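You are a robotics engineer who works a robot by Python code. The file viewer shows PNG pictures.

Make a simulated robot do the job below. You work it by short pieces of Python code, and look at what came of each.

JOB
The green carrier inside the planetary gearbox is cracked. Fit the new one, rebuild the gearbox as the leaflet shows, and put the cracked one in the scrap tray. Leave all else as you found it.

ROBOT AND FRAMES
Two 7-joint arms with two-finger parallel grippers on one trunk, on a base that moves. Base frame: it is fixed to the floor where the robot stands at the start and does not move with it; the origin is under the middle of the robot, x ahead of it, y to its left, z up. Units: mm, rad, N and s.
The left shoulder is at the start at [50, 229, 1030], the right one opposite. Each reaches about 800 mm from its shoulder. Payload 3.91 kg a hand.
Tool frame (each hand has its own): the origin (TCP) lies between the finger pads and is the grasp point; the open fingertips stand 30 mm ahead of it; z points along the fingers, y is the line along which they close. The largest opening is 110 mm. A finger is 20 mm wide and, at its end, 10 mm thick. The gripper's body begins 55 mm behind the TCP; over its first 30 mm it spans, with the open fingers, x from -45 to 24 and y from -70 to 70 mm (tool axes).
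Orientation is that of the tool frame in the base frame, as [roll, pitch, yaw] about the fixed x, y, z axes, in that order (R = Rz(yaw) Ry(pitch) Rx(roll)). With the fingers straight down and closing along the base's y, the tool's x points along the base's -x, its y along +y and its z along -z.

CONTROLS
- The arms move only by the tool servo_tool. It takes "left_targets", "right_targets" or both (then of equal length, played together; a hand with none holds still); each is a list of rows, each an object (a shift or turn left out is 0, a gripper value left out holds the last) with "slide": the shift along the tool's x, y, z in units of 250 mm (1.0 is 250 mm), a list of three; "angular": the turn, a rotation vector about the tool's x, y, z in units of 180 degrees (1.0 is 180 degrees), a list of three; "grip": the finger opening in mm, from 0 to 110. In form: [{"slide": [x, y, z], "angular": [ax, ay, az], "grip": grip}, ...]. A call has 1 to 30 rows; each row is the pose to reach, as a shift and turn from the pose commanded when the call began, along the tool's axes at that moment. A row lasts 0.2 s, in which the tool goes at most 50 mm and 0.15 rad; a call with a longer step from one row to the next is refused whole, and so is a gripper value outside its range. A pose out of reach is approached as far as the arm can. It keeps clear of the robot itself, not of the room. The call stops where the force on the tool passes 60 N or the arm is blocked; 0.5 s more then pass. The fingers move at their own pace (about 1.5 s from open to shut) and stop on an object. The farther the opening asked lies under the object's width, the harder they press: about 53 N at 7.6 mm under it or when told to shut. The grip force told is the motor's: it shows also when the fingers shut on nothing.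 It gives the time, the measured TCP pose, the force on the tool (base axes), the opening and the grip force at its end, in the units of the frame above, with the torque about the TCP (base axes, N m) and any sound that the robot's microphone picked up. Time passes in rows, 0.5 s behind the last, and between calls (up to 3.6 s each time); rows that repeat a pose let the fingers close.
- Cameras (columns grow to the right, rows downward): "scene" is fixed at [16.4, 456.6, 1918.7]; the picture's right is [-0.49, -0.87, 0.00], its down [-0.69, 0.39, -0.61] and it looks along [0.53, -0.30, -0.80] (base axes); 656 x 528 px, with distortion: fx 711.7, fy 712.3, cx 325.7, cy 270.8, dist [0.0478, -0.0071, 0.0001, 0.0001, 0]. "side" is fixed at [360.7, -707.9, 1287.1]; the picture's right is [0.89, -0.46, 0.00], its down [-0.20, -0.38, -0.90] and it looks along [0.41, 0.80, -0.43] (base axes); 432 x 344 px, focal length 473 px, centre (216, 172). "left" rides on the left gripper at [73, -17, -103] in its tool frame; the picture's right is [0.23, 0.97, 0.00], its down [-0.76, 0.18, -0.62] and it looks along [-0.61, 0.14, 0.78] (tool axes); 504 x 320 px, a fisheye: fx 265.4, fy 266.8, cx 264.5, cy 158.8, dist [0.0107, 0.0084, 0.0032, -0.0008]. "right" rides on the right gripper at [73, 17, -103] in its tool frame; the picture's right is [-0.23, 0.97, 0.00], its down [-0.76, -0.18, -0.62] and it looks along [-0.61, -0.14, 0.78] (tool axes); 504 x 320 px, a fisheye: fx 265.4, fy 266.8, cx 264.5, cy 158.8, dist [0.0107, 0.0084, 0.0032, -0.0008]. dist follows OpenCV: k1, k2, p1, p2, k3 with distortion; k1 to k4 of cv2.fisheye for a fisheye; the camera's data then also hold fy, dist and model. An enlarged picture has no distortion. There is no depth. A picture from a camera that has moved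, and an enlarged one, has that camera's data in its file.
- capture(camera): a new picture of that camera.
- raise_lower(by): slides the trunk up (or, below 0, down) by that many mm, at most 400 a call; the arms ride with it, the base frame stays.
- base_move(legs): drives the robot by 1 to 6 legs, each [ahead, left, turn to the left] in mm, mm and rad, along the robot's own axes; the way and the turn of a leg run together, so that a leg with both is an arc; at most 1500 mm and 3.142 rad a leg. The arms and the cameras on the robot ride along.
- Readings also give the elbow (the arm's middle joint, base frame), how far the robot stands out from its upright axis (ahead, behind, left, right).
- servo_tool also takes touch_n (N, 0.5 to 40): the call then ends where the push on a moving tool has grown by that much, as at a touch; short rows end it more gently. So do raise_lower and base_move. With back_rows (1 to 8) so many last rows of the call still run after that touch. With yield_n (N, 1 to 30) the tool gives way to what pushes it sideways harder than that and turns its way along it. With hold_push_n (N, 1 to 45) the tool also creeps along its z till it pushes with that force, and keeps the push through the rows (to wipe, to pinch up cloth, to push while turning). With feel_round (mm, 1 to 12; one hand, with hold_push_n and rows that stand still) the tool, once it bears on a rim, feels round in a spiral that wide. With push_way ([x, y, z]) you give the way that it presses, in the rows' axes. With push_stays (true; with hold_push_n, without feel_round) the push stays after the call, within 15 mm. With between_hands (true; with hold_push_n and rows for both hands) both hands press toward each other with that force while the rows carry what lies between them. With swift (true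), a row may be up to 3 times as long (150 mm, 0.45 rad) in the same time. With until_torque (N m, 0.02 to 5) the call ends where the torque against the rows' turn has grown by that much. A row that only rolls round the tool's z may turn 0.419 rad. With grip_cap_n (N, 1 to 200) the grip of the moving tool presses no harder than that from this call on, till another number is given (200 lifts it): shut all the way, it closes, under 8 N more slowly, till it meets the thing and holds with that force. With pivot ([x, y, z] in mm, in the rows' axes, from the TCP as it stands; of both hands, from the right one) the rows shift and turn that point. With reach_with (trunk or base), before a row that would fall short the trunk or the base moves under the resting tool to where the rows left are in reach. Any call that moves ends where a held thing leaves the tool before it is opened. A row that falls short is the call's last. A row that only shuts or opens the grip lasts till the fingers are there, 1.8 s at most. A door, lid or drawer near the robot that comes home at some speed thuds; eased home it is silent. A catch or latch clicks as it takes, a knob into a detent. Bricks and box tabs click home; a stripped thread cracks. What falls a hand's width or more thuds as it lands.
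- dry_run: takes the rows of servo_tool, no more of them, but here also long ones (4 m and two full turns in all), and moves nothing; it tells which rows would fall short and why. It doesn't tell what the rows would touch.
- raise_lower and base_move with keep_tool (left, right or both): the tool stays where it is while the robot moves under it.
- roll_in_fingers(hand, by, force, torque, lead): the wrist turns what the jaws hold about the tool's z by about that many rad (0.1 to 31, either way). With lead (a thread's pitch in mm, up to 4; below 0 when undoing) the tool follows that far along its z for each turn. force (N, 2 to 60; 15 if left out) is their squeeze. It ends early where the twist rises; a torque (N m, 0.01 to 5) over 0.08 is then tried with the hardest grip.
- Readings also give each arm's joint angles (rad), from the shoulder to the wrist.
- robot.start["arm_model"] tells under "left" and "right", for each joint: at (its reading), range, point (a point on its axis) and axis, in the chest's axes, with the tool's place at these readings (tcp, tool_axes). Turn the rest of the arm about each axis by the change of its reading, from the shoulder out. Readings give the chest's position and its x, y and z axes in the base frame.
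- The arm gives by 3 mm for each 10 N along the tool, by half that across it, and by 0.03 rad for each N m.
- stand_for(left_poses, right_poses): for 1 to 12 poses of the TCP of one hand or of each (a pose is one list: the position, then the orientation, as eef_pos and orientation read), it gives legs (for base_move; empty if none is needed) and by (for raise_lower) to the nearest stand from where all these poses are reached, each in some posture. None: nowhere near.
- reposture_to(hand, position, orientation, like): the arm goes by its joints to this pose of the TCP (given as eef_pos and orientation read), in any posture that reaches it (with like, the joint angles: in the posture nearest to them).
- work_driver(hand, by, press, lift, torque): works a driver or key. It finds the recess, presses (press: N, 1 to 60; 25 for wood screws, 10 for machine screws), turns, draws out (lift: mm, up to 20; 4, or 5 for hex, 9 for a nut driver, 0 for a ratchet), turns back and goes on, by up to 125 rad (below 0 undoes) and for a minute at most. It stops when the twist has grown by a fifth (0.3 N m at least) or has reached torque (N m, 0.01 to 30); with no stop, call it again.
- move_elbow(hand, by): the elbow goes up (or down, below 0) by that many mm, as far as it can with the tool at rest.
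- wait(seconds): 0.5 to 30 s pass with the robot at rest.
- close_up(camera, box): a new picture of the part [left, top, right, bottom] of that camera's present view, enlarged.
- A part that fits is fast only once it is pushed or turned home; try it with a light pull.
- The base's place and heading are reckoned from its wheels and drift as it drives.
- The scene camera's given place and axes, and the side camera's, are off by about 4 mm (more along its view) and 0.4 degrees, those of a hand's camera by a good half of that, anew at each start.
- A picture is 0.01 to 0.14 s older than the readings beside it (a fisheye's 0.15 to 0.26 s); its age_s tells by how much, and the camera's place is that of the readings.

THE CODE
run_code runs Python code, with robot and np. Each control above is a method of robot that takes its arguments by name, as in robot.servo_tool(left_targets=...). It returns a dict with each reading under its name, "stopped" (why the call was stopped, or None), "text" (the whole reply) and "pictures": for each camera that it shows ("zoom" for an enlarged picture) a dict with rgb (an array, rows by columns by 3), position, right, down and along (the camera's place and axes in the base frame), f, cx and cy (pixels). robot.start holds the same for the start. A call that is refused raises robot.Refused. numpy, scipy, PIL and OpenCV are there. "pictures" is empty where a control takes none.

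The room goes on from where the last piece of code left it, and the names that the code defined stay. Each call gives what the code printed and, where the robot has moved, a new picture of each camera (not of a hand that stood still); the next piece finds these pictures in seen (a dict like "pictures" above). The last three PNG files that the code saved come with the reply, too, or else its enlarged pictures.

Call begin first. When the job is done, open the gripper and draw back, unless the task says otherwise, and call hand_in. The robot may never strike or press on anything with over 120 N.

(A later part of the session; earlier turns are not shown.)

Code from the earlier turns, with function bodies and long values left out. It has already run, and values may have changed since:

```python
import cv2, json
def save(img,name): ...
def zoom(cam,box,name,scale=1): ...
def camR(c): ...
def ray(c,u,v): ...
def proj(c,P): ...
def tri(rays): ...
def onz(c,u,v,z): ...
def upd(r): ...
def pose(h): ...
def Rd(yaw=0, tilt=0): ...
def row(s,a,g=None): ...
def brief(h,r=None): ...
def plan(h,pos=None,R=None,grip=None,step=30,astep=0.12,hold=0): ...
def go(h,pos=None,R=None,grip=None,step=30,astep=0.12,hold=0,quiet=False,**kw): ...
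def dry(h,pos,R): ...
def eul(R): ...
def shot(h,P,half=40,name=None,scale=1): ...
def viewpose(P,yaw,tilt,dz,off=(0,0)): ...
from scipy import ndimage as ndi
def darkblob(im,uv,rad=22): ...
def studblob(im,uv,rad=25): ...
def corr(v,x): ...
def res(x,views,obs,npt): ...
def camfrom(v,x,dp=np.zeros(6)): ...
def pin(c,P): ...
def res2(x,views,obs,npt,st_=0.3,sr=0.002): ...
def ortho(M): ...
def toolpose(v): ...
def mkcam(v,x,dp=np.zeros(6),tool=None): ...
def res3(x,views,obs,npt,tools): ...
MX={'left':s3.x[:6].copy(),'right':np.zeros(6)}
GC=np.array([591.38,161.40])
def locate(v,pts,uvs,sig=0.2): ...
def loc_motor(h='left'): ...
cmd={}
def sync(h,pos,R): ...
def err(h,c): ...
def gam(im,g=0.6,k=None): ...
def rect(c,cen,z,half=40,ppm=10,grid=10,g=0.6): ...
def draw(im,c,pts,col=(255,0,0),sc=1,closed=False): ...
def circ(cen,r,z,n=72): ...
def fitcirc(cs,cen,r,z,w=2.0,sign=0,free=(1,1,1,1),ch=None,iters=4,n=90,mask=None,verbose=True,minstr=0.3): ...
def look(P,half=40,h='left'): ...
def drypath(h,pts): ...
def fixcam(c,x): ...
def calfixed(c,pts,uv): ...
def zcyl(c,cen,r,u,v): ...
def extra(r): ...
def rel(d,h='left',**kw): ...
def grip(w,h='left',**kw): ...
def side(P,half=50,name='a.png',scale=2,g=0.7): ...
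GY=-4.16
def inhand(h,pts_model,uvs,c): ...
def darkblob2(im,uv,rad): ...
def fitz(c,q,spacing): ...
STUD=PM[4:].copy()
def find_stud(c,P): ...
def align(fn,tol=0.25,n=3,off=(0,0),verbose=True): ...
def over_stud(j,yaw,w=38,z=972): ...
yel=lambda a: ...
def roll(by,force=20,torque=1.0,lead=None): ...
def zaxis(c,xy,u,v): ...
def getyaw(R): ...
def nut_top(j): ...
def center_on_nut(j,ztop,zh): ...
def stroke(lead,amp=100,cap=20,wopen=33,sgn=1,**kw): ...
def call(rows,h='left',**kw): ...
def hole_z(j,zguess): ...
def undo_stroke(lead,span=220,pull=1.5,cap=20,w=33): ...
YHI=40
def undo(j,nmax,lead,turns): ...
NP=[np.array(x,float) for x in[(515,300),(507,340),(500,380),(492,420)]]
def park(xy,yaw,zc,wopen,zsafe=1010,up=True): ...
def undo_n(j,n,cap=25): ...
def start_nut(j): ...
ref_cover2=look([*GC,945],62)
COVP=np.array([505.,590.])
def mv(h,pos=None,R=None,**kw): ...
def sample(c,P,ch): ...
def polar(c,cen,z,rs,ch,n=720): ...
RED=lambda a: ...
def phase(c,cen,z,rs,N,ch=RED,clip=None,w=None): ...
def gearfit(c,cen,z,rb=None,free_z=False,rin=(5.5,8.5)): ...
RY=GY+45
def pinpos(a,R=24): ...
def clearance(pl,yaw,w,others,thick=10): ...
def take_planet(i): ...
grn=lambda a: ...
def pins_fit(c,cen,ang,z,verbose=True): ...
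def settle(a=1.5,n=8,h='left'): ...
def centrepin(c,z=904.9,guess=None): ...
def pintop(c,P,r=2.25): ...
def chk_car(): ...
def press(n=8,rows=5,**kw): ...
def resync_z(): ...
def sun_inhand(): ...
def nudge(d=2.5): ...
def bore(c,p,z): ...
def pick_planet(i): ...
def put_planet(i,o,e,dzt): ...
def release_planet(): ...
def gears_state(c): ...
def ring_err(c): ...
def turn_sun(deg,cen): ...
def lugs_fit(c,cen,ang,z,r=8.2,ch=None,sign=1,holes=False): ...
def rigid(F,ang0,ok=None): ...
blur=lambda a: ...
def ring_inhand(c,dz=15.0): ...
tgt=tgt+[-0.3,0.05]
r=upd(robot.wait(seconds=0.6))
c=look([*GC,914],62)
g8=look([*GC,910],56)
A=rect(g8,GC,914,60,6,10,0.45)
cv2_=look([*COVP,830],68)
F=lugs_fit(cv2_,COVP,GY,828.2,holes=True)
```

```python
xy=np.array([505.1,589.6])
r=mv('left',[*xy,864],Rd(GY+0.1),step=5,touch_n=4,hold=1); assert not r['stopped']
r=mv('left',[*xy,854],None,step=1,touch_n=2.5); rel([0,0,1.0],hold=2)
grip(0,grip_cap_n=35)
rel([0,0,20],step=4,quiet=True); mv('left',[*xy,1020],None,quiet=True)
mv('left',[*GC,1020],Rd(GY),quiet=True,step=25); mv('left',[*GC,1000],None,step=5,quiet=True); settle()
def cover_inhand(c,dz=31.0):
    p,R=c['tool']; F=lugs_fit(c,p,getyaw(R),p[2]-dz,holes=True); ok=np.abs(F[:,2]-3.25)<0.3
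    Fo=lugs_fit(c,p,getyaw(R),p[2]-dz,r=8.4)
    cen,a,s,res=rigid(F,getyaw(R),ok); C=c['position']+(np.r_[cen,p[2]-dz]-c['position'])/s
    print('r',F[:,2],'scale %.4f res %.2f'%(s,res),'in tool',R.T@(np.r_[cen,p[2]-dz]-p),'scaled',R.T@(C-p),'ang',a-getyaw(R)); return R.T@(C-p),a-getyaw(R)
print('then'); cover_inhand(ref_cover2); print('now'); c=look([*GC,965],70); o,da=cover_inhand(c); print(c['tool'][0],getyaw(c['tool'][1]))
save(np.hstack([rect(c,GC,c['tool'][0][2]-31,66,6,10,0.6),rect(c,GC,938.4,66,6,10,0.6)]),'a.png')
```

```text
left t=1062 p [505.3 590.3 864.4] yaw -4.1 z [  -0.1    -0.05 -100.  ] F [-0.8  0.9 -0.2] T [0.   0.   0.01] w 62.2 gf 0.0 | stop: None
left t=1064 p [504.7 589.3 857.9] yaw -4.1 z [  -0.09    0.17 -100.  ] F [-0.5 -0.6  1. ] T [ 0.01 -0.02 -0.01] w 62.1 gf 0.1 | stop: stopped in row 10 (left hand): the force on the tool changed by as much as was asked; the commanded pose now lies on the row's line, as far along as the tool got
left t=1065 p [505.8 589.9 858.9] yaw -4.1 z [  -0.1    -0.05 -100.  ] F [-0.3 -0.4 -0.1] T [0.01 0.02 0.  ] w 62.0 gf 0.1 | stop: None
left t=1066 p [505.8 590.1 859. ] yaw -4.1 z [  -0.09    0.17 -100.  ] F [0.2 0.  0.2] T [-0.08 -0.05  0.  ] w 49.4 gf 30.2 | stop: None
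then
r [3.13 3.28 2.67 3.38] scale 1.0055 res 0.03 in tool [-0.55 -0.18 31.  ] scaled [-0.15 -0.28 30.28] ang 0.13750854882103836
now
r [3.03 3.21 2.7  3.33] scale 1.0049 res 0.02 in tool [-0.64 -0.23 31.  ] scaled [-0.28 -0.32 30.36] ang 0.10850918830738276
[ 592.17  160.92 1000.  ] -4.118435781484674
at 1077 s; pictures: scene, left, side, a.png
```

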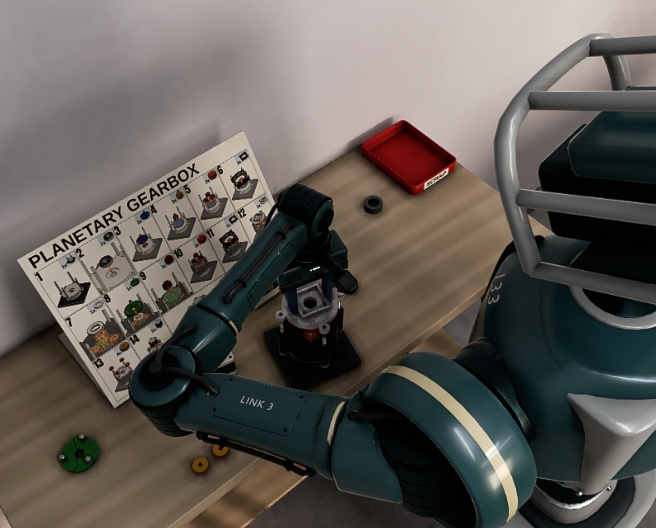

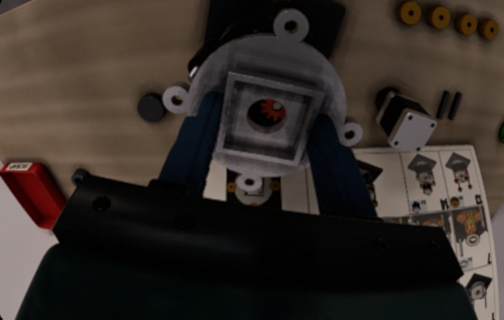

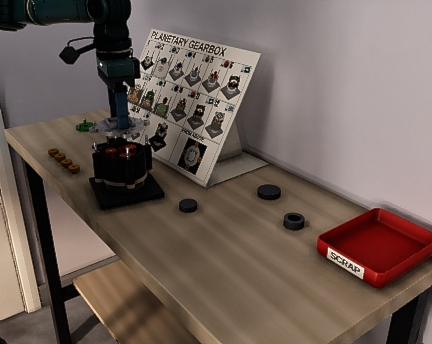

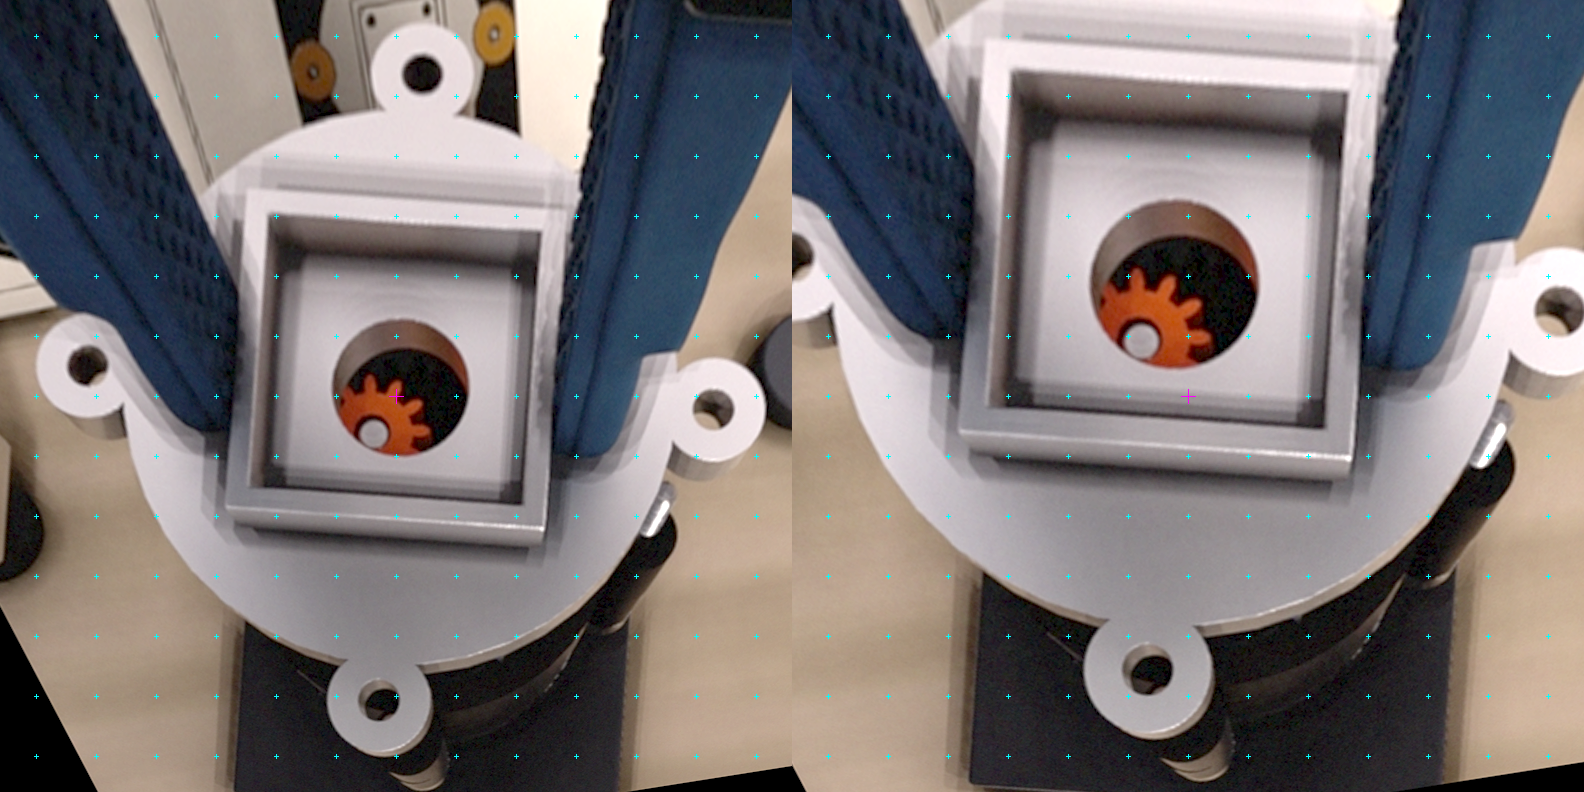

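```python
tgt=GC+[-0.15,0.15]
mv('left',[*tgt,980.5],None,step=4,quiet=True); settle(1.0)
c=look([*GC,945],62); print(c['tool'][0],ref_cover2['tool'][0]); sb=side([*GC,930],55,None)
r=mv('left',[*tgt,969],None,step=0.7,touch_n=4,hold=3); print(r.get('left_mean force'))
if not r['stopped']:
    r=mv('left',[*tgt,948],None,step=1.0,touch_n=5)
r=upd(robot.wait(seconds=0.6)); print(r['left_mean force'],r['left_wrist_torque'])
sc_=side([*GC,930],55,None)
save(np.hstack([cv2.resize(gam(x['rgb'],0.6),None,fx=1.7,fy=1.7,interpolation=cv2.INTER_CUBIC) for x in(sb,sc_)]),'b.png')
```

```text
[591.8  162.21 980.95] [590.66 161.41 980.13]
left t=1084 p [591.1 162.7 968.7] yaw -4.1 z [  -0.1    -0.05 -100.  ] F [ 0.2  0.4 -1.4] T [ 0.02 -0.03 -0.02] w 49.4 gf 30.4 | stop: None
[-0.24, -0.23, -1.92]
left t=1089 p [592.2 159.5 952.6] yaw -4.1 z [  -0.09    0.17 -100.  ] F [-0.2 -0.4  0.5] T [0.02 0.   0.  ] w 49.4 gf 30.3 | stop: stopped in row 20 (left hand): the force on the tool changed by as much as was asked; the commanded pose now lies on the row's line, as far along as the tool got
[-0.08, -0.25, -0.07] [0.01, 0.03, -0.02]
at 1089 s; pictures: scene, left, side, b.png
```

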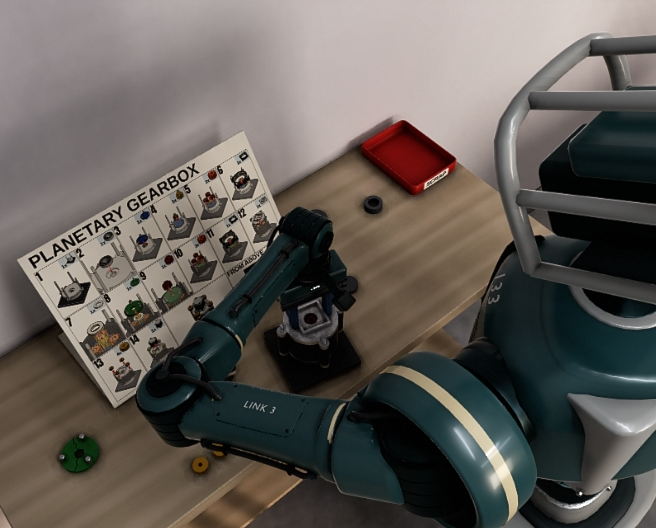

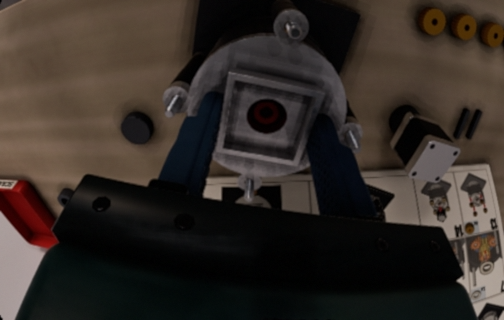

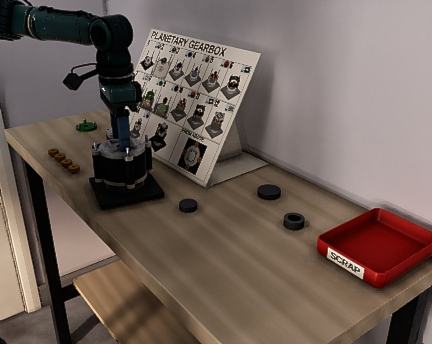

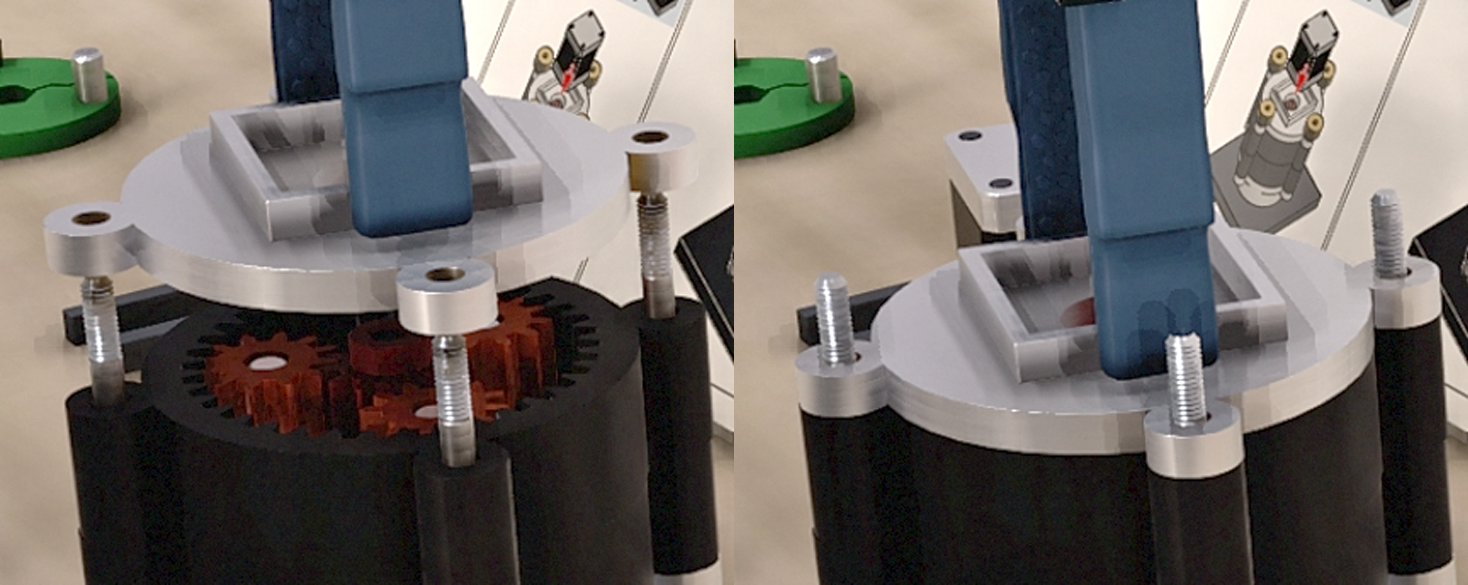

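```python
nudge(3.0); grip(62); mv('left',[*GC,1010],None,step=6,quiet=True)
def nut_hole(c,P,z): return fitcirc([c],P,3.35,z,w=1.6,sign=1,ch=lambda a:np.log(a[...,0]+5),free=(1,1,1,0),verbose=False)
def nut_rim(c,P,z):
    # knurl tips, far half only (the near side shows the wall)
    d=np.array(P[:2])-c['position'][:2]; a=np.degrees(np.arctan2(d[1],d[0]))
    return fitcirc([c],P,12.2,z,w=1.5,sign=-1,ch=yel,free=(1,1,0,0),verbose=False,n=144,mask=lambda k,t:np.abs((t-a+180)%360-180)<75)
def pick_nut(i):
    mv('left',[*cmd['left'][0][:2],1010],None,quiet=True)
    mv('left',[*NP[i],1010],Rd(-80),grip=36,quiet=True); mv('left',[*NP[i],880],None,step=12,quiet=True); settle()
    c=look([*NP[i],833],24); dz=cmd['left'][0][2]-c['tool'][0][2]; c=mkcam(c,MX['left'],np.r_[0,0,0.6*dz,0,0,0],c['tool'])
    g=nut_hole(c,NP[i],834.7); p=c['tool'][0]; print('nut',g,'rim',nut_rim(c,g,834.7)[:2],'tool',p); assert np.linalg.norm(g[:2]-NP[i])<3 and abs(g[2]-3.35)<0.3
    xy=NP[i]+0.7*(g[:2]-p[:2])+0.3*(g[:2]-NP[i])
    r=mv('left',[*xy,857.5],None,step=4,touch_n=4,hold=2); assert not r['stopped']
    grip(0,grip_cap_n=22); zt=pose('left')[0][2]; dzt=0.5*(zt+857.5)-834.7
    rel([0,0,20],step=4,hold=3,quiet=True)
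    c=look(pose('left')[0]-[0,0,dzt],20); p,R=c['tool']; b=nut_hole(c,p,p[2]-dzt); o=R.T@np.r_[b[:2]-p[:2],0]
    print('in hand',o[:2],'r',b[2],'dz',dzt); assert np.linalg.norm(o)<2
    return c,o,dzt
def put_nut(j,o,dzt):
    tgt=STUD[j][:2]-(Rd(YHI)@o)[:2]
    mv('left',[*cmd['left'][0][:2],1010],None,quiet=True)
    mv('left',[*tgt,1010],Rd(YHI),quiet=True); mv('left',[*tgt,938.4+14.4+dzt+2.5],None,step=5,quiet=True); settle(1.2)
    sb=side([*STUD[j][:2],940],22,None)
    ze=940.7+dzt
    r=mv('left',[*tgt,ze-4],None,step=0.9,touch_n=3); print('expected',ze)
    return sb,r,pose('left')[0][2]-ze
c,o,dzt=pick_nut(3)
sb,r,miss=put_nut(3,o,dzt); print(miss)
sc_=side([*STUD[3][:2],940],22,None)
save(np.hstack([gam(x['rgb'],0.6) for x in(sb,sc_)]+[cv2.resize(gam(c['rgb']),(344,344))]),'b.png')
```

```text
push [-0.89, 0.9, 6.65] z 952.6
left t=1092 p [592.2 159.5 952.7] yaw -4.1 z [  -0.09    0.17 -100.  ] F [1.  0.2 0.6] T [ 0.01 -0.03 -0.01] w 62.4 gf 0.0 | stop: None
nut [491.76 418.73   3.39 834.7 ] rim [491.86 418.57] tool [492.56 420.42 879.75]
left t=1104 p [492.  418.2 857. ] yaw -79.9 z [   0.26    0.05 -100.  ] F [-0.6  0.  -0.1] T [-0.01  0.01 -0.01] w 36.1 gf 0.0 | stop: None
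left t=1106 p [492.1 418.3 856.9] yaw -79.9 z [   0.26    0.05 -100.  ] F [ 0.6 -0.3  0.7] T [-0.01  0.    0.  ] w 23.6 gf 20.5 | stop: None
in hand [-0.44  0.06] r 3.406965061160946 dz 22.5
left t=1119 p [588.3 109.2 971.1] yaw 39.8 z [   0.35    0.21 -100.  ] F [ 0.  -0.1 -0.6] T [ 0.06  0.01 -0.04] w 23.6 gf 20.2 | stop: stopped in row 9 (left hand): the force on the tool changed by as much as was asked; the commanded pose now lies on the row's line, as far along as the tool got
expected 963.2
7.899999999999977
at 1119 s; pictures: scene, left, side, b.png
```

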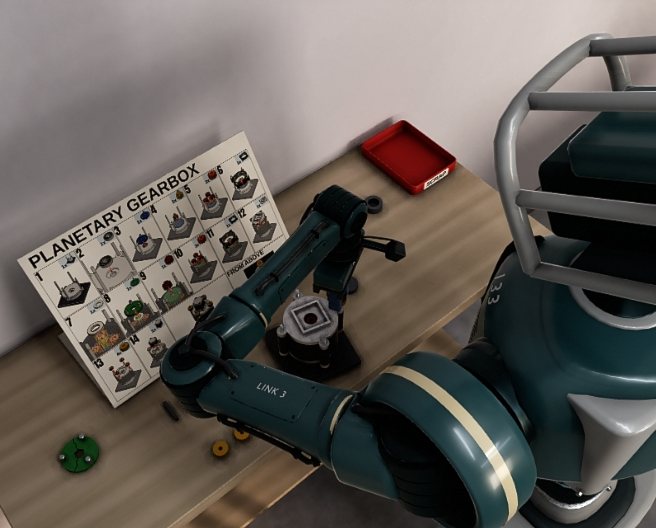

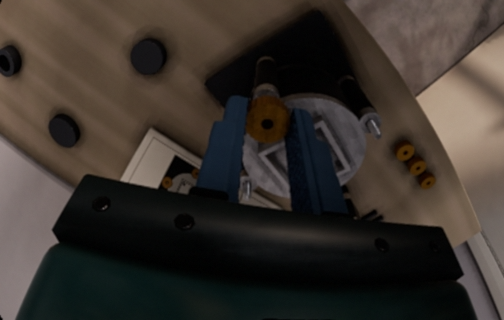

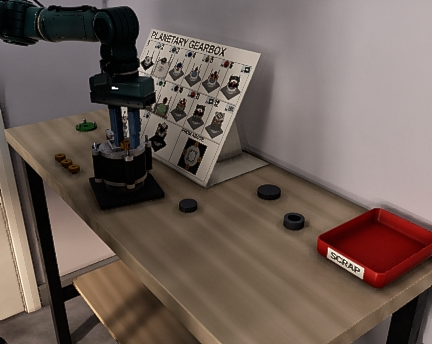

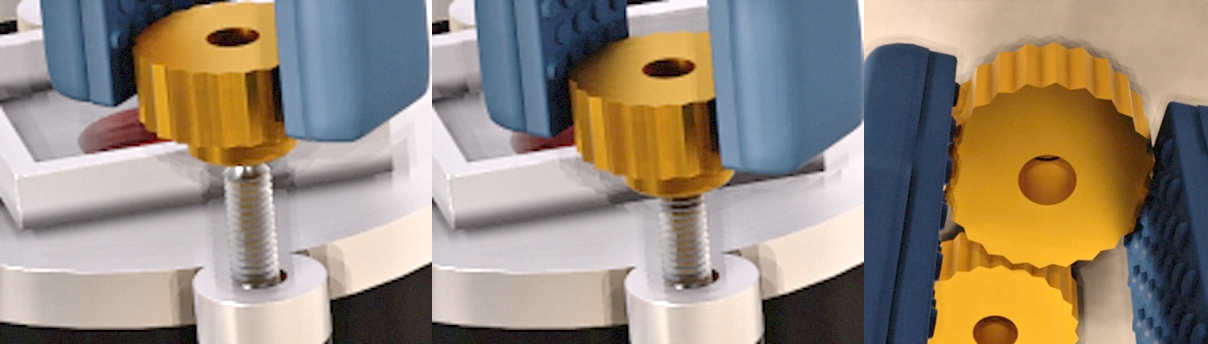

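```python
t0=cmd['left'][0].copy()
r=rel([0,0,-2.5],step=0.5,hold=4); print(r['left_mean force'],r['left_wrist_torque']); extra(r)
sc_=side([*STUD[3][:2],940],22,None); c=look([*STUD[3][:2],948],18)
save(np.hstack([cv2.resize(gam(sc_['rgb'],0.6),None,fx=504/344,fy=504/344),gam(c['rgb'])]),'b.png')
```

```text
left t=1121 p [588.4 107.7 971.2] yaw 39.8 z [   0.5     0.34 -100.  ] F [1.5 1.3 0.2] T [0.07 0.   0.01] w 23.5 gf 19.7 | stop: None
[1.27, 1.62, -0.05] [0.07, 0.0, 0.01]
at 1121 s; pictures: scene, side, b.png
```

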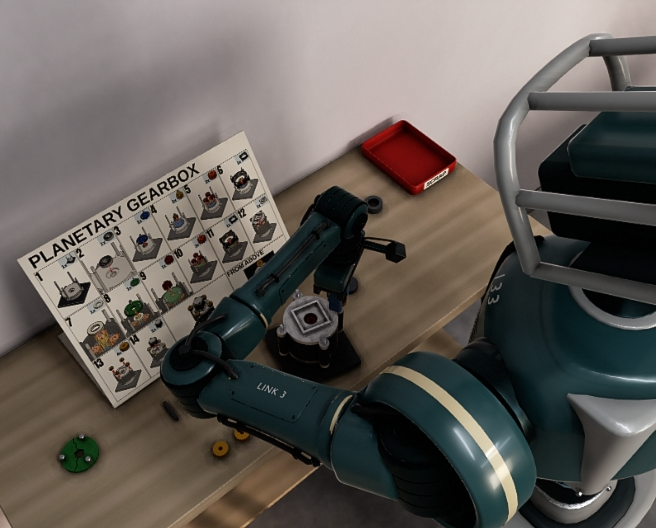

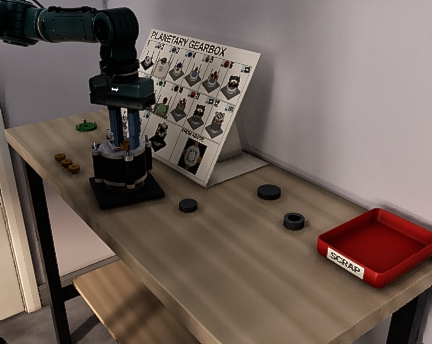

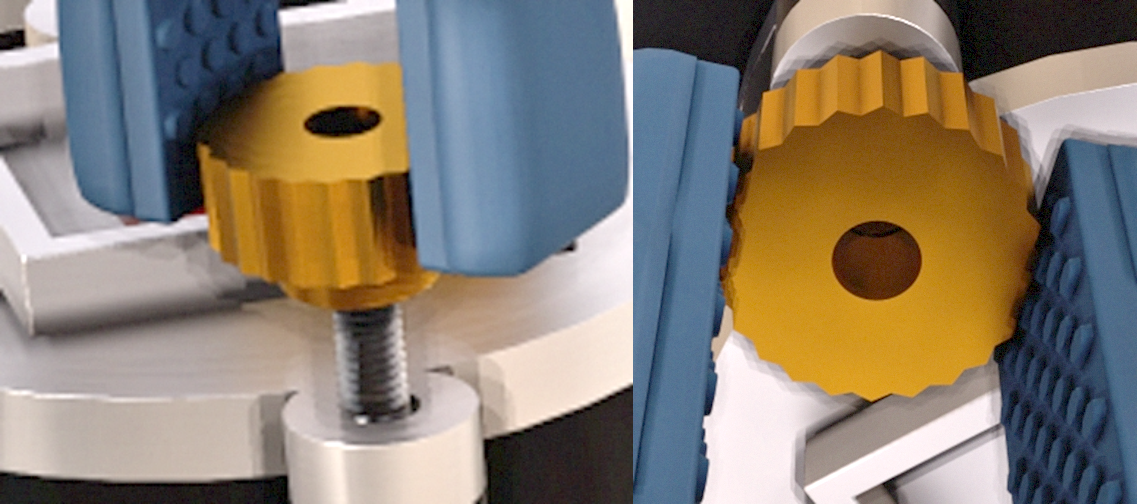

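```python
rel([0.4,0.5,0],hold=2,quiet=True)
r=mv('left',[*cmd['left'][0][:2],957],None,step=0.7,touch_n=4)
r=upd(robot.wait(seconds=0.6)); print(r['left_mean force'],r['left_wrist_torque'],cmd['left'][0])
def nut_z(j,zg):
    c=side([*STUD[j][:2],zg-2],22,None); a=np.asarray(c['rgb']).astype(float)
    uv=pin(c,[*STUD[j][:2],zg])[0]; u,v=int(uv[0]),int(uv[1]); y0=max(0,v-40); sub=a[y0:v+40,u-40:u+40,1]
    lab,n=ndi.label(sub<0.5*np.percentile(sub,60)); best=None
    for i in range(1,n+1):
        m=lab==i
        if m.sum()<250 or m.sum()>1200 or m[0].any() or m[-1].any() or m[:,0].any() or m[:,-1].any(): continue
        cy,cx=ndi.center_of_mass(m); best=(cx+u-40,cy+y0)
    return (None if best is None else round(float(zaxis(c,STUD[j],*best)),2)),c
zz,c=nut_z(3,941); print(zz); save(cv2.resize(gam(c['rgb'],0.6),None,fx=1.5,fy=1.5),'b.png')
```

```text
left t=1126 p [587.3 109.3 961.6] yaw 39.8 z [   0.35    0.21 -100.  ] F [ 0.9 -0.1  0. ] T [ 0.02  0.01 -0.01] w 23.5 gf 19.6 | stop: stopped in row 17 (left hand): the force on the tool changed by as much as was asked; the commanded pose now lies on the row's line, as far along as the tool got
[-0.09, 0.21, 0.29] [-0.02, 0.07, -0.04] [587.72 109.69 961.6 ]
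940.69
at 1126 s; pictures: scene, left, side, b.png
```

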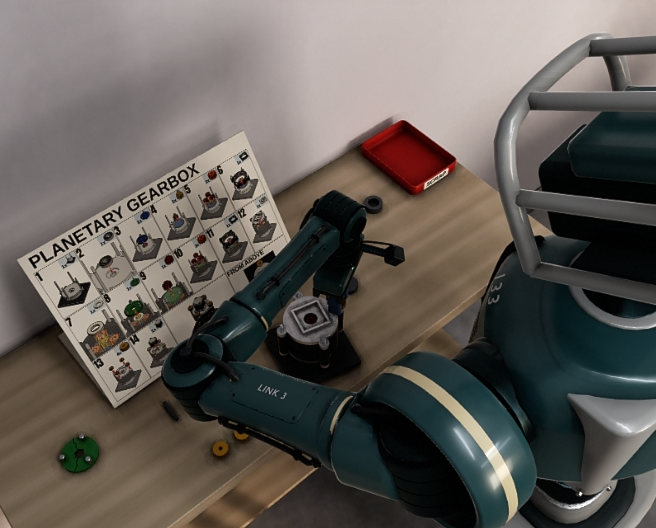

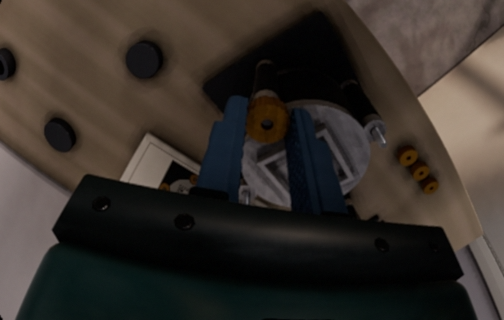

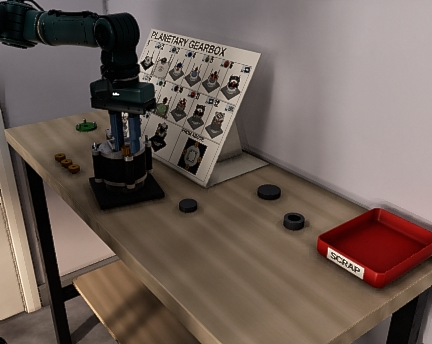

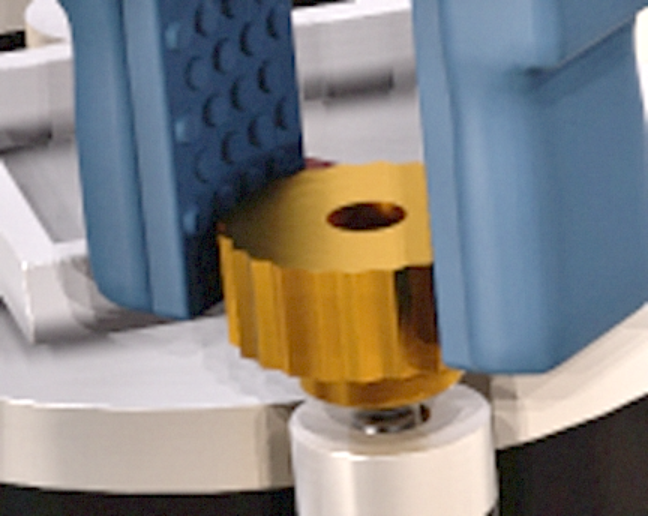

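```python
def tighten_stroke(lead=1.15,span=220,push=0.8,tq=0.2,step=18):
    """holding, at the high yaw end; turn clockwise, then open and come back"""
    n=int(np.ceil(span/2/step)); h=span/2; L=lead*h/360; y0=getyaw(cmd['left'][1]); z0=cmd['left'][0][2]
    r=call([(-push,0,None)]+[(-push-L*i/n,-h*i/n,None) for i in range(1,n+1)],until_torque=tq)
    if not r['stopped']: r=call([(-L*i/n,-h*i/n,None) for i in range(1,n+1)],until_torque=tq)
    turned=(y0-getyaw(pose('left')[1]))%360
    print('turned %.0f'%turned,'F',r['left_force'],'T',r['left_wrist_torque'],r['stopped'],r.get('heard',''))
    return r,turned
def open_back(z):
    call([(0,0,33),(0,0,33)]); p=cmd['left'][0]; mv('left',[p[0],p[1],z],None,quiet=True)
    y=(getyaw(cmd['left'][1])+250)%360-250
    mv('left',None,Rd((y+YHI)/2),astep=0.4,quiet=True); mv('left',None,Rd(YHI),astep=0.4,hold=1,quiet=True)
r,t=tighten_stroke(push=0.5); tot=t
call([(0,0,33),(0,0,33)]); rel([0,0,18],step=5,quiet=True); mv('left',None,Rd(-70),astep=0.4,quiet=True); sync('left',[*STUD[3][:2],980],Rd(-70)); mv('left',None,Rd(YHI),astep=0.4,quiet=True)
zz,c=nut_z(3,940); print('top',zz)
mv('left',[*STUD[3][:2],zz+23.3],None,step=4,touch_n=4,hold=1)
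for k in range(2):
    grip(0,grip_cap_n=22); r,t=tighten_stroke(); tot+=t
    open_back(cmd['left'][0][2]+0.8); zz,c=nut_z(3,zz-0.7); print('turns %.2f'%(tot/360),'top',zz,'cmd z',cmd['left'][0][2])
    if r['stopped']: break
save(cv2.resize(gam(c['rgb'],0.6),None,fx=1.5,fy=1.5),'b.png')
```

```text
turned 220 F [-1.9, 1.3, 0.4] T [-0.03, 0.01, 0.05] None 
left t=1134 p [587.8 109.8 979.2] yaw -70.0 z [   0.12   -0.17 -100.  ] F [ 0.1 -0.5  0. ] T [ 0.01 -0.04  0.  ] w 32.5 gf 0.0 | stop: None
top 940.08
left t=1137 p [587.4 109.2 963. ] yaw 39.9 z [  -0.17    0.2  -100.  ] F [ 0.3 -0.2  0.4] T [ 0.01  0.02 -0.05] w 32.5 gf 0.0 | stop: None
left t=1138 p [587.5 109.  962.9] yaw 39.9 z [  -0.04    0.05 -100.  ] F [-0.3  0.7 -0.6] T [ 0.    0.02 -0.02] w 24.1 gf 19.9 | stop: None
turned 220 F [1.4, 2.4, 3.3] T [0.02, -0.05, 0.03] None 
turns 1.22 top 939.71 cmd z 962.6772222222222
left t=1148 p [586.9 110.4 961.9] yaw 39.9 z [  -0.17    0.2  -100.  ] F [-0.7 -0.7  0. ] T [-0.01  0.02  0.02] w 23.7 gf 18.9 | stop: None
turned 220 F [3.6, 1.4, -0.2] T [0.04, -0.12, 0.02] None 
turns 1.83 top 939.2 cmd z 961.9744444444444
at 1156 s; pictures: scene, left, side, b.png
```

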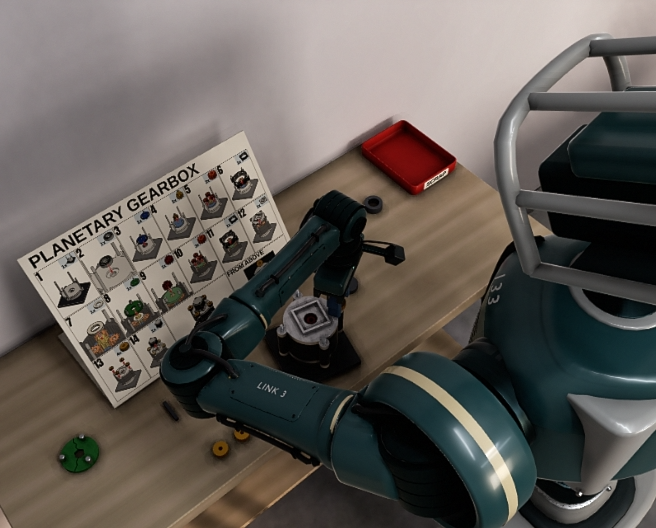

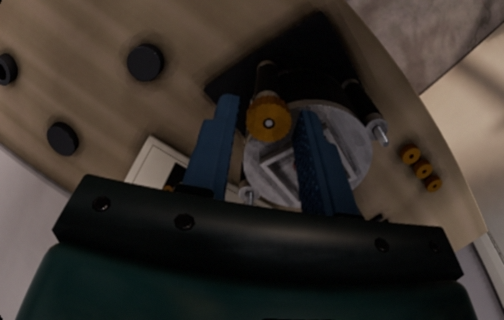

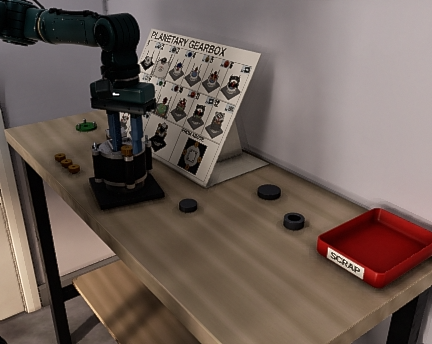

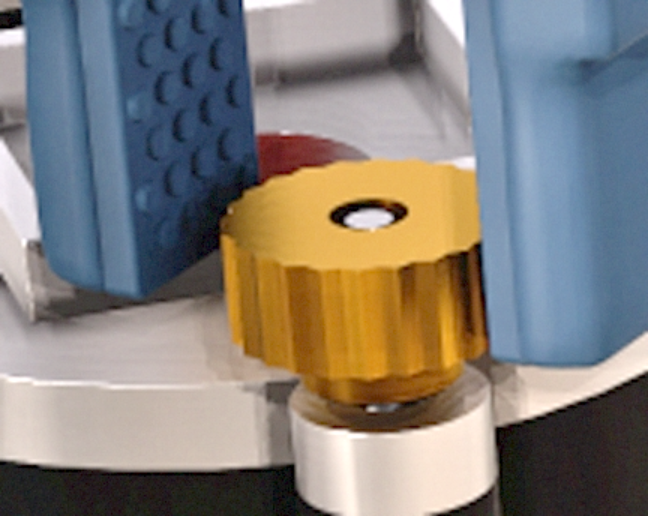

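```python
for k in range(5):
    grip(0,grip_cap_n=25); r,t=tighten_stroke(push=0.5,step=12); tot+=t
    print('turns %.2f'%(tot/360),'cmd z',cmd['left'][0][2])
    if r['stopped']: break
    open_back(max(959.8,cmd['left'][0][2]+0.5))
r=upd(robot.wait(seconds=0.6)); brief('left'); print(r['left_mean force'])
c=side([*STUD[3][:2],932],22,'b.png',1.5,0.6)
```

```text
left t=1158 p [587.2 109.3 962.9] yaw 40.0 z [  -0.11   -0.02 -100.  ] F [-1.8  1.9  0.4] T [-0.03 -0.02  0.  ] w 23.5 gf 25.9 | stop: None
turned 220 F [1.8, 3.0, 3.9] T [0.02, -0.02, 0.03] None 
turns 2.45 cmd z 960.7716666666666
left t=1168 p [586.8 109.1 960.7] yaw 39.9 z [   0.31   -0.21 -100.  ] F [ 0.8 -0.3 -0.2] T [0.04 0.03 0.01] w 23.9 gf 25.8 | stop: None
turned 220 F [0.2, -0.1, 0.9] T [-0.01, -0.09, -0.01] None 
turns 3.06 cmd z 960.0688888888889
left t=1179 p [588.2 109.8 959.6] yaw 40.0 z [  -0.22    0.42 -100.  ] F [-0.4  0.8 -0.6] T [ 0.    0.03 -0.02] w 24.1 gf 24.6 | stop: None
turned 220 F [-0.2, 0.1, -0.5] T [0.01, 0.01, 0.04] None 
turns 3.67 cmd z 959.3661111111111
left t=1189 p [588.1 109.1 959.2] yaw 40.3 z [  -0.17    0.2  -100.  ] F [ 0.6 -0.3  0.1] T [ 0.03  0.   -0.02] w 23.4 gf 24.7 | stop: None
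turned 220 F [0.5, 0.4, 1.3] T [-0.01, -0.01, 0.18] None 
turns 4.28 cmd z 958.6633333333333
left t=1200 p [586.7 108.6 959.1] yaw 40.0 z [  -0.31    0.21 -100.  ] F [-0.4 -0.1  1.1] T [-0.01  0.02 -0.07] w 23.5 gf 26.0 | stop: None
turned 36 F [-0.1, 0.0, -0.2] T [-0.01, 0.0, -0.03] stopped in row 5 (left hand): the torque grew by the amount asked; the commanded pose is now the measured one 
turns 4.38 cmd z 958.9
left t=1202 p [586.5 108.6 958.9] yaw 4.0 z [  -0.02    0.26 -100.  ] F [ 0.3  0.2 -0.6] T [ 0.02  0.05 -0.02] w 23.3 gf 23.9 | stop: None
[-0.6, 0.22, 0.35]
at 1202 s; pictures: scene, left, side, b.png
```

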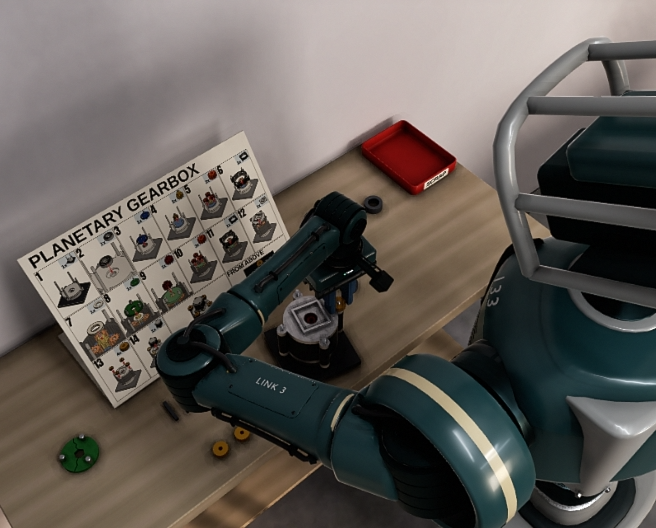

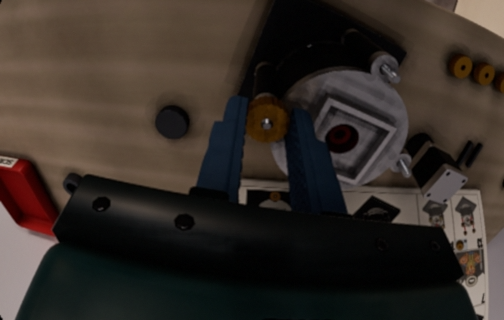

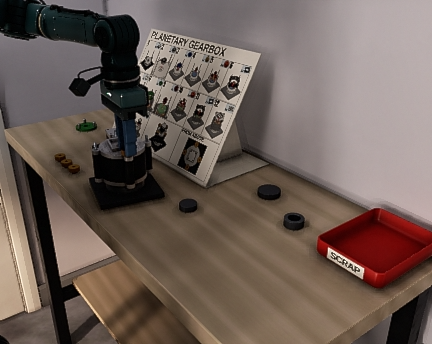

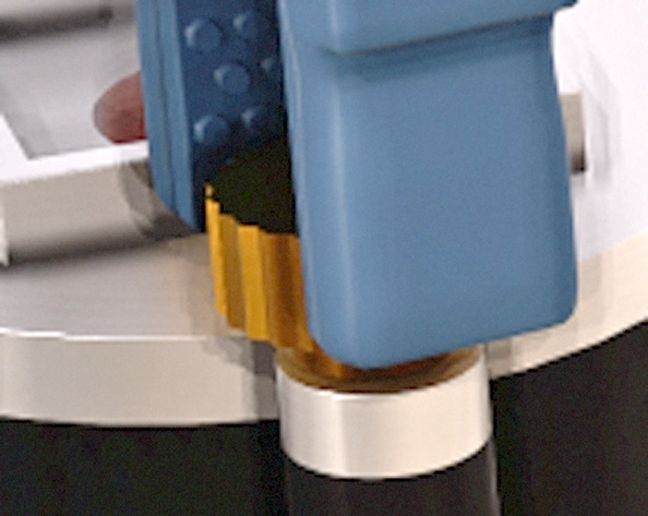

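```python
def leave_nut():
    call([(0,0,34),(0,0,34)]); rel([0,0,35],step=5,quiet=True)
    y=(getyaw(cmd['left'][1])+250)%360-250
    mv('left',None,Rd((y-70)/2),astep=0.4,quiet=True); mv('left',None,Rd(-70),astep=0.4,quiet=True)
    sync('left',[*cmd['left'][0][:2],1005],Rd(-70))
def put_nut(j,o,dzt):
    tgt=STUD[j][:2]-(Rd(YHI)@o)[:2]
    mv('left',[*cmd['left'][0][:2],1010],None,quiet=True)
    mv('left',[*tgt,1010],Rd(YHI),quiet=True); mv('left',[*tgt,938.4+14.4+dzt+2.5],None,step=5,quiet=True); settle(1.2)
    ze=940.7+dzt
    for k in range(4):
        r=mv('left',[*cmd['left'][0][:2],ze-4.5],None,step=0.9,touch_n=3.5)
        z=pose('left')[0][2]
        if z<ze+2 or z>ze+10.5: break
        r=rel([0,0,-1.5],step=0.5,hold=4,quiet=True); F=np.array(r['left_mean force']); print('  caught, F',F)
        if F[2]>2.5: break
        rel(np.r_[np.clip(F[:2]*0.3,-0.5,0.5),0],hold=1,quiet=True)
    print('expected',ze); return r,pose('left')[0][2]-ze
def run_down(j):
    r,tot=tighten_stroke(lead=1.0,push=0.6); assert not r['stopped']
    call([(0,0,33),(0,0,33)]); rel([0,0,18],step=5,quiet=True); mv('left',None,Rd(-70),astep=0.4,quiet=True); sync('left',[*STUD[j][:2],980],Rd(-70)); mv('left',None,Rd(YHI),astep=0.4,quiet=True)
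    zz,c=nut_z(j,940); print('top',zz)
    r=mv('left',[*STUD[j][:2],963.3],None,step=4,touch_n=4,hold=1); assert not r['stopped']
    for k in range(9):
        call([(0,0,0),(0,0,0)],grip_cap_n=25); z0=cmd['left'][0][2]; r,t=tighten_stroke(lead=1.0,push=0.5,step=18 if tot<1200 else 12); tot+=t
        if r['stopped']: break
        open_back(max(960.0,z0-0.61))
    print('turns %.2f'%(tot/360)); return tot
leave_nut()
c,o,dzt=pick_nut(2); r,miss=put_nut(1,o,dzt); print(miss)
zz,c=nut_z(1,941); print(zz); A=gam(c['rgb'],0.6); save(A,'b.png')
if abs(miss)<2.2:
    run_down(1); c=side([*STUD[1][:2],935],22,None); save(np.hstack([A,gam(c['rgb'],0.6)]),'b.png')
```

```text
left t=1207 p [ 587.5  108.7 1005.4] yaw -70.0 z [   0.16   -0.26 -100.  ] F [-0.1  0.2  0.1] T [ 0.   -0.03  0.01] w 34.4 gf 0.2 | stop: None
nut [499.33 379.67   3.37 834.7 ] rim [499.43 379.49] tool [499.2  379.37 879.66]
left t=1216 p [498.9 380.2 857.9] yaw -80.2 z [   0.08   -0.09 -100.  ] F [ 0.5 -0.3 -0.3] T [-0.01 -0.02  0.  ] w 35.9 gf 0.1 | stop: None
left t=1218 p [499.3 380.7 858.1] yaw -80.2 z [   0.08   -0.09 -100.  ] F [-0.3 -0.3  3.4] T [0.   0.04 0.01] w 24.1 gf 17.7 | stop: None
in hand [-0.65 -0.12] r 3.3854146105003418 dz 23.09999999999991
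left t=1234 p [594.8 212.6 963.1] yaw 39.8 z [   0.05    0.25 -100.  ] F [-1.   0.8 -1.5] T [ 0.03 -0.03  0.  ] w 23.5 gf 19.9 | stop: stopped in row 19 (left hand): the force on the tool changed by as much as was asked; the commanded pose now lies on the row's line, as far along as the tool got
expected 963.8
-0.6999999999999318
941.02
turned 220 F [1.9, 1.3, 2.5] T [0.02, -0.09, 0.03] None 
left t=1242 p [594.3 213.4 979.4] yaw -69.9 z [  -0.01    0.21 -100.  ] F [-0.3  0.4 -0.9] T [ 0.02  0.01 -0.02] w 32.8 gf 0.0 | stop: None
top 940.44
left t=1245 p [594.6 213.4 964.1] yaw 40.0 z [  -0.17    0.2  -100.  ] F [ 0.  -1.2  0. ] T [-0.03  0.    0.01] w 32.8 gf 0.1 | stop: None
turned 220 F [1.8, -0.7, 2.8] T [-0.02, -0.02, 0.02] None 
turned 220 F [-1.2, 0.8, 2.4] T [-0.01, 0.0, 0.0] None 
turned 220 F [0.3, 0.0, 3.3] T [0.02, 0.03, 0.02] None 
turned 220 F [1.2, 2.9, 2.7] T [0.01, 0.0, -0.02] None 
turned 220 F [2.3, 2.4, 0.0] T [-0.01, -0.01, 0.08] None 
turned 220 F [-2.7, 1.9, 1.1] T [-0.01, -0.01, 0.07] None 
turned 2 F [0.6, -0.2, 0.5] T [-0.05, 0.0, -0.03] stopped in row 3 (left hand): the torque grew by the amount asked; the commanded pose is now the measured one 
turns 4.28
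at 1306 s; pictures: scene, left, side, b.png
```

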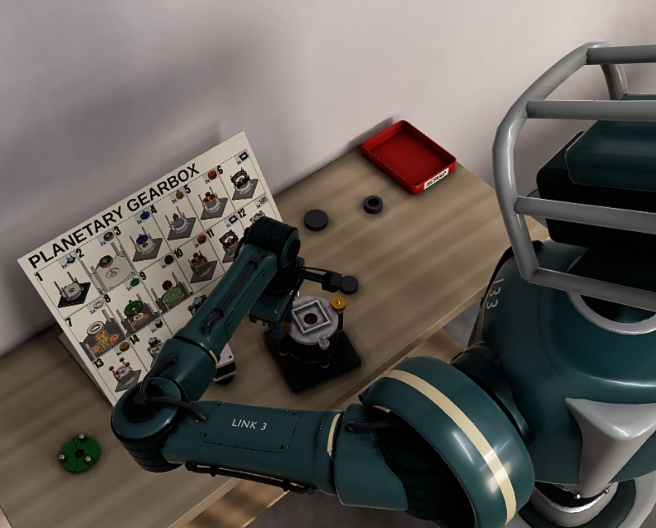

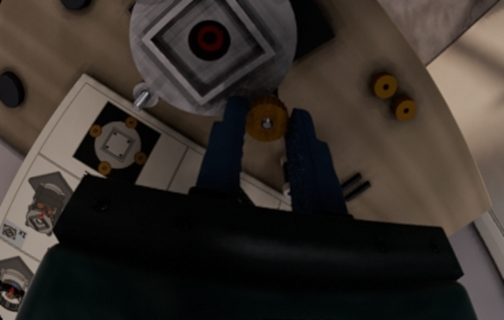

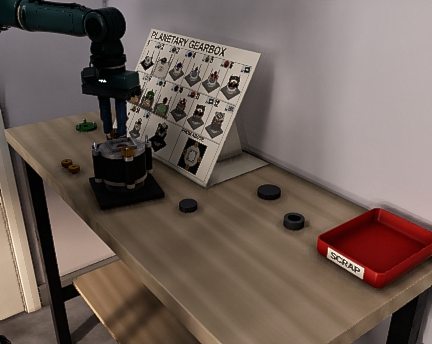

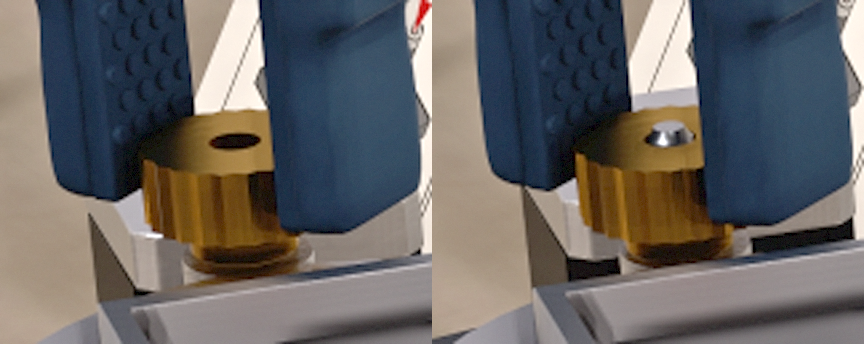

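```python
leave_nut()
c,o,dzt=pick_nut(1); r,miss=put_nut(2,o,dzt); print(miss)
zz,c=nut_z(2,941); print(zz); A=gam(c['rgb'],0.6); save(A,'b.png')
if abs(miss)<2.2:
    run_down(2); c=side([*STUD[2][:2],935],22,None); save(np.hstack([A,gam(c['rgb'],0.6)]),'b.png')
```

```text
left t=1311 p [ 594.5  212.8 1006.6] yaw -69.9 z [   0.06    0.02 -100.  ] F [ 0.1 -0.4  0.3] T [-0.03 -0.03 -0.01] w 33.4 gf 0.1 | stop: None
nut [507.52 336.94   3.38 834.7 ] rim [507.68 336.64] tool [506.91 338.34 879.91]
Traceback (most recent call last):
  File "code95", line 3, in <module>
    c,o,dzt=pick_nut(1); r,miss=put_nut(2,o,dzt); print(miss)
            ~~~~~~~~^^^
  File "code89", line 12, in pick_nut
    g=nut_hole(c,NP[i],834.7); p=c['tool'][0]; print('nut',g,'rim',nut_rim(c,g,834.7)[:2],'tool',p); assert np.linalg.norm(g[:2]-NP[i])<3 and abs(g[2]-3.35)<0.3
                                                                                                            ^^^^^^^^^^^^^^^^^^^^^^^^^^^^^^^^^^^^^^^^^^^^^^^^^^^^
AssertionError
at 1318 s; pictures: scene, left, side, 1008_zoom.png
```

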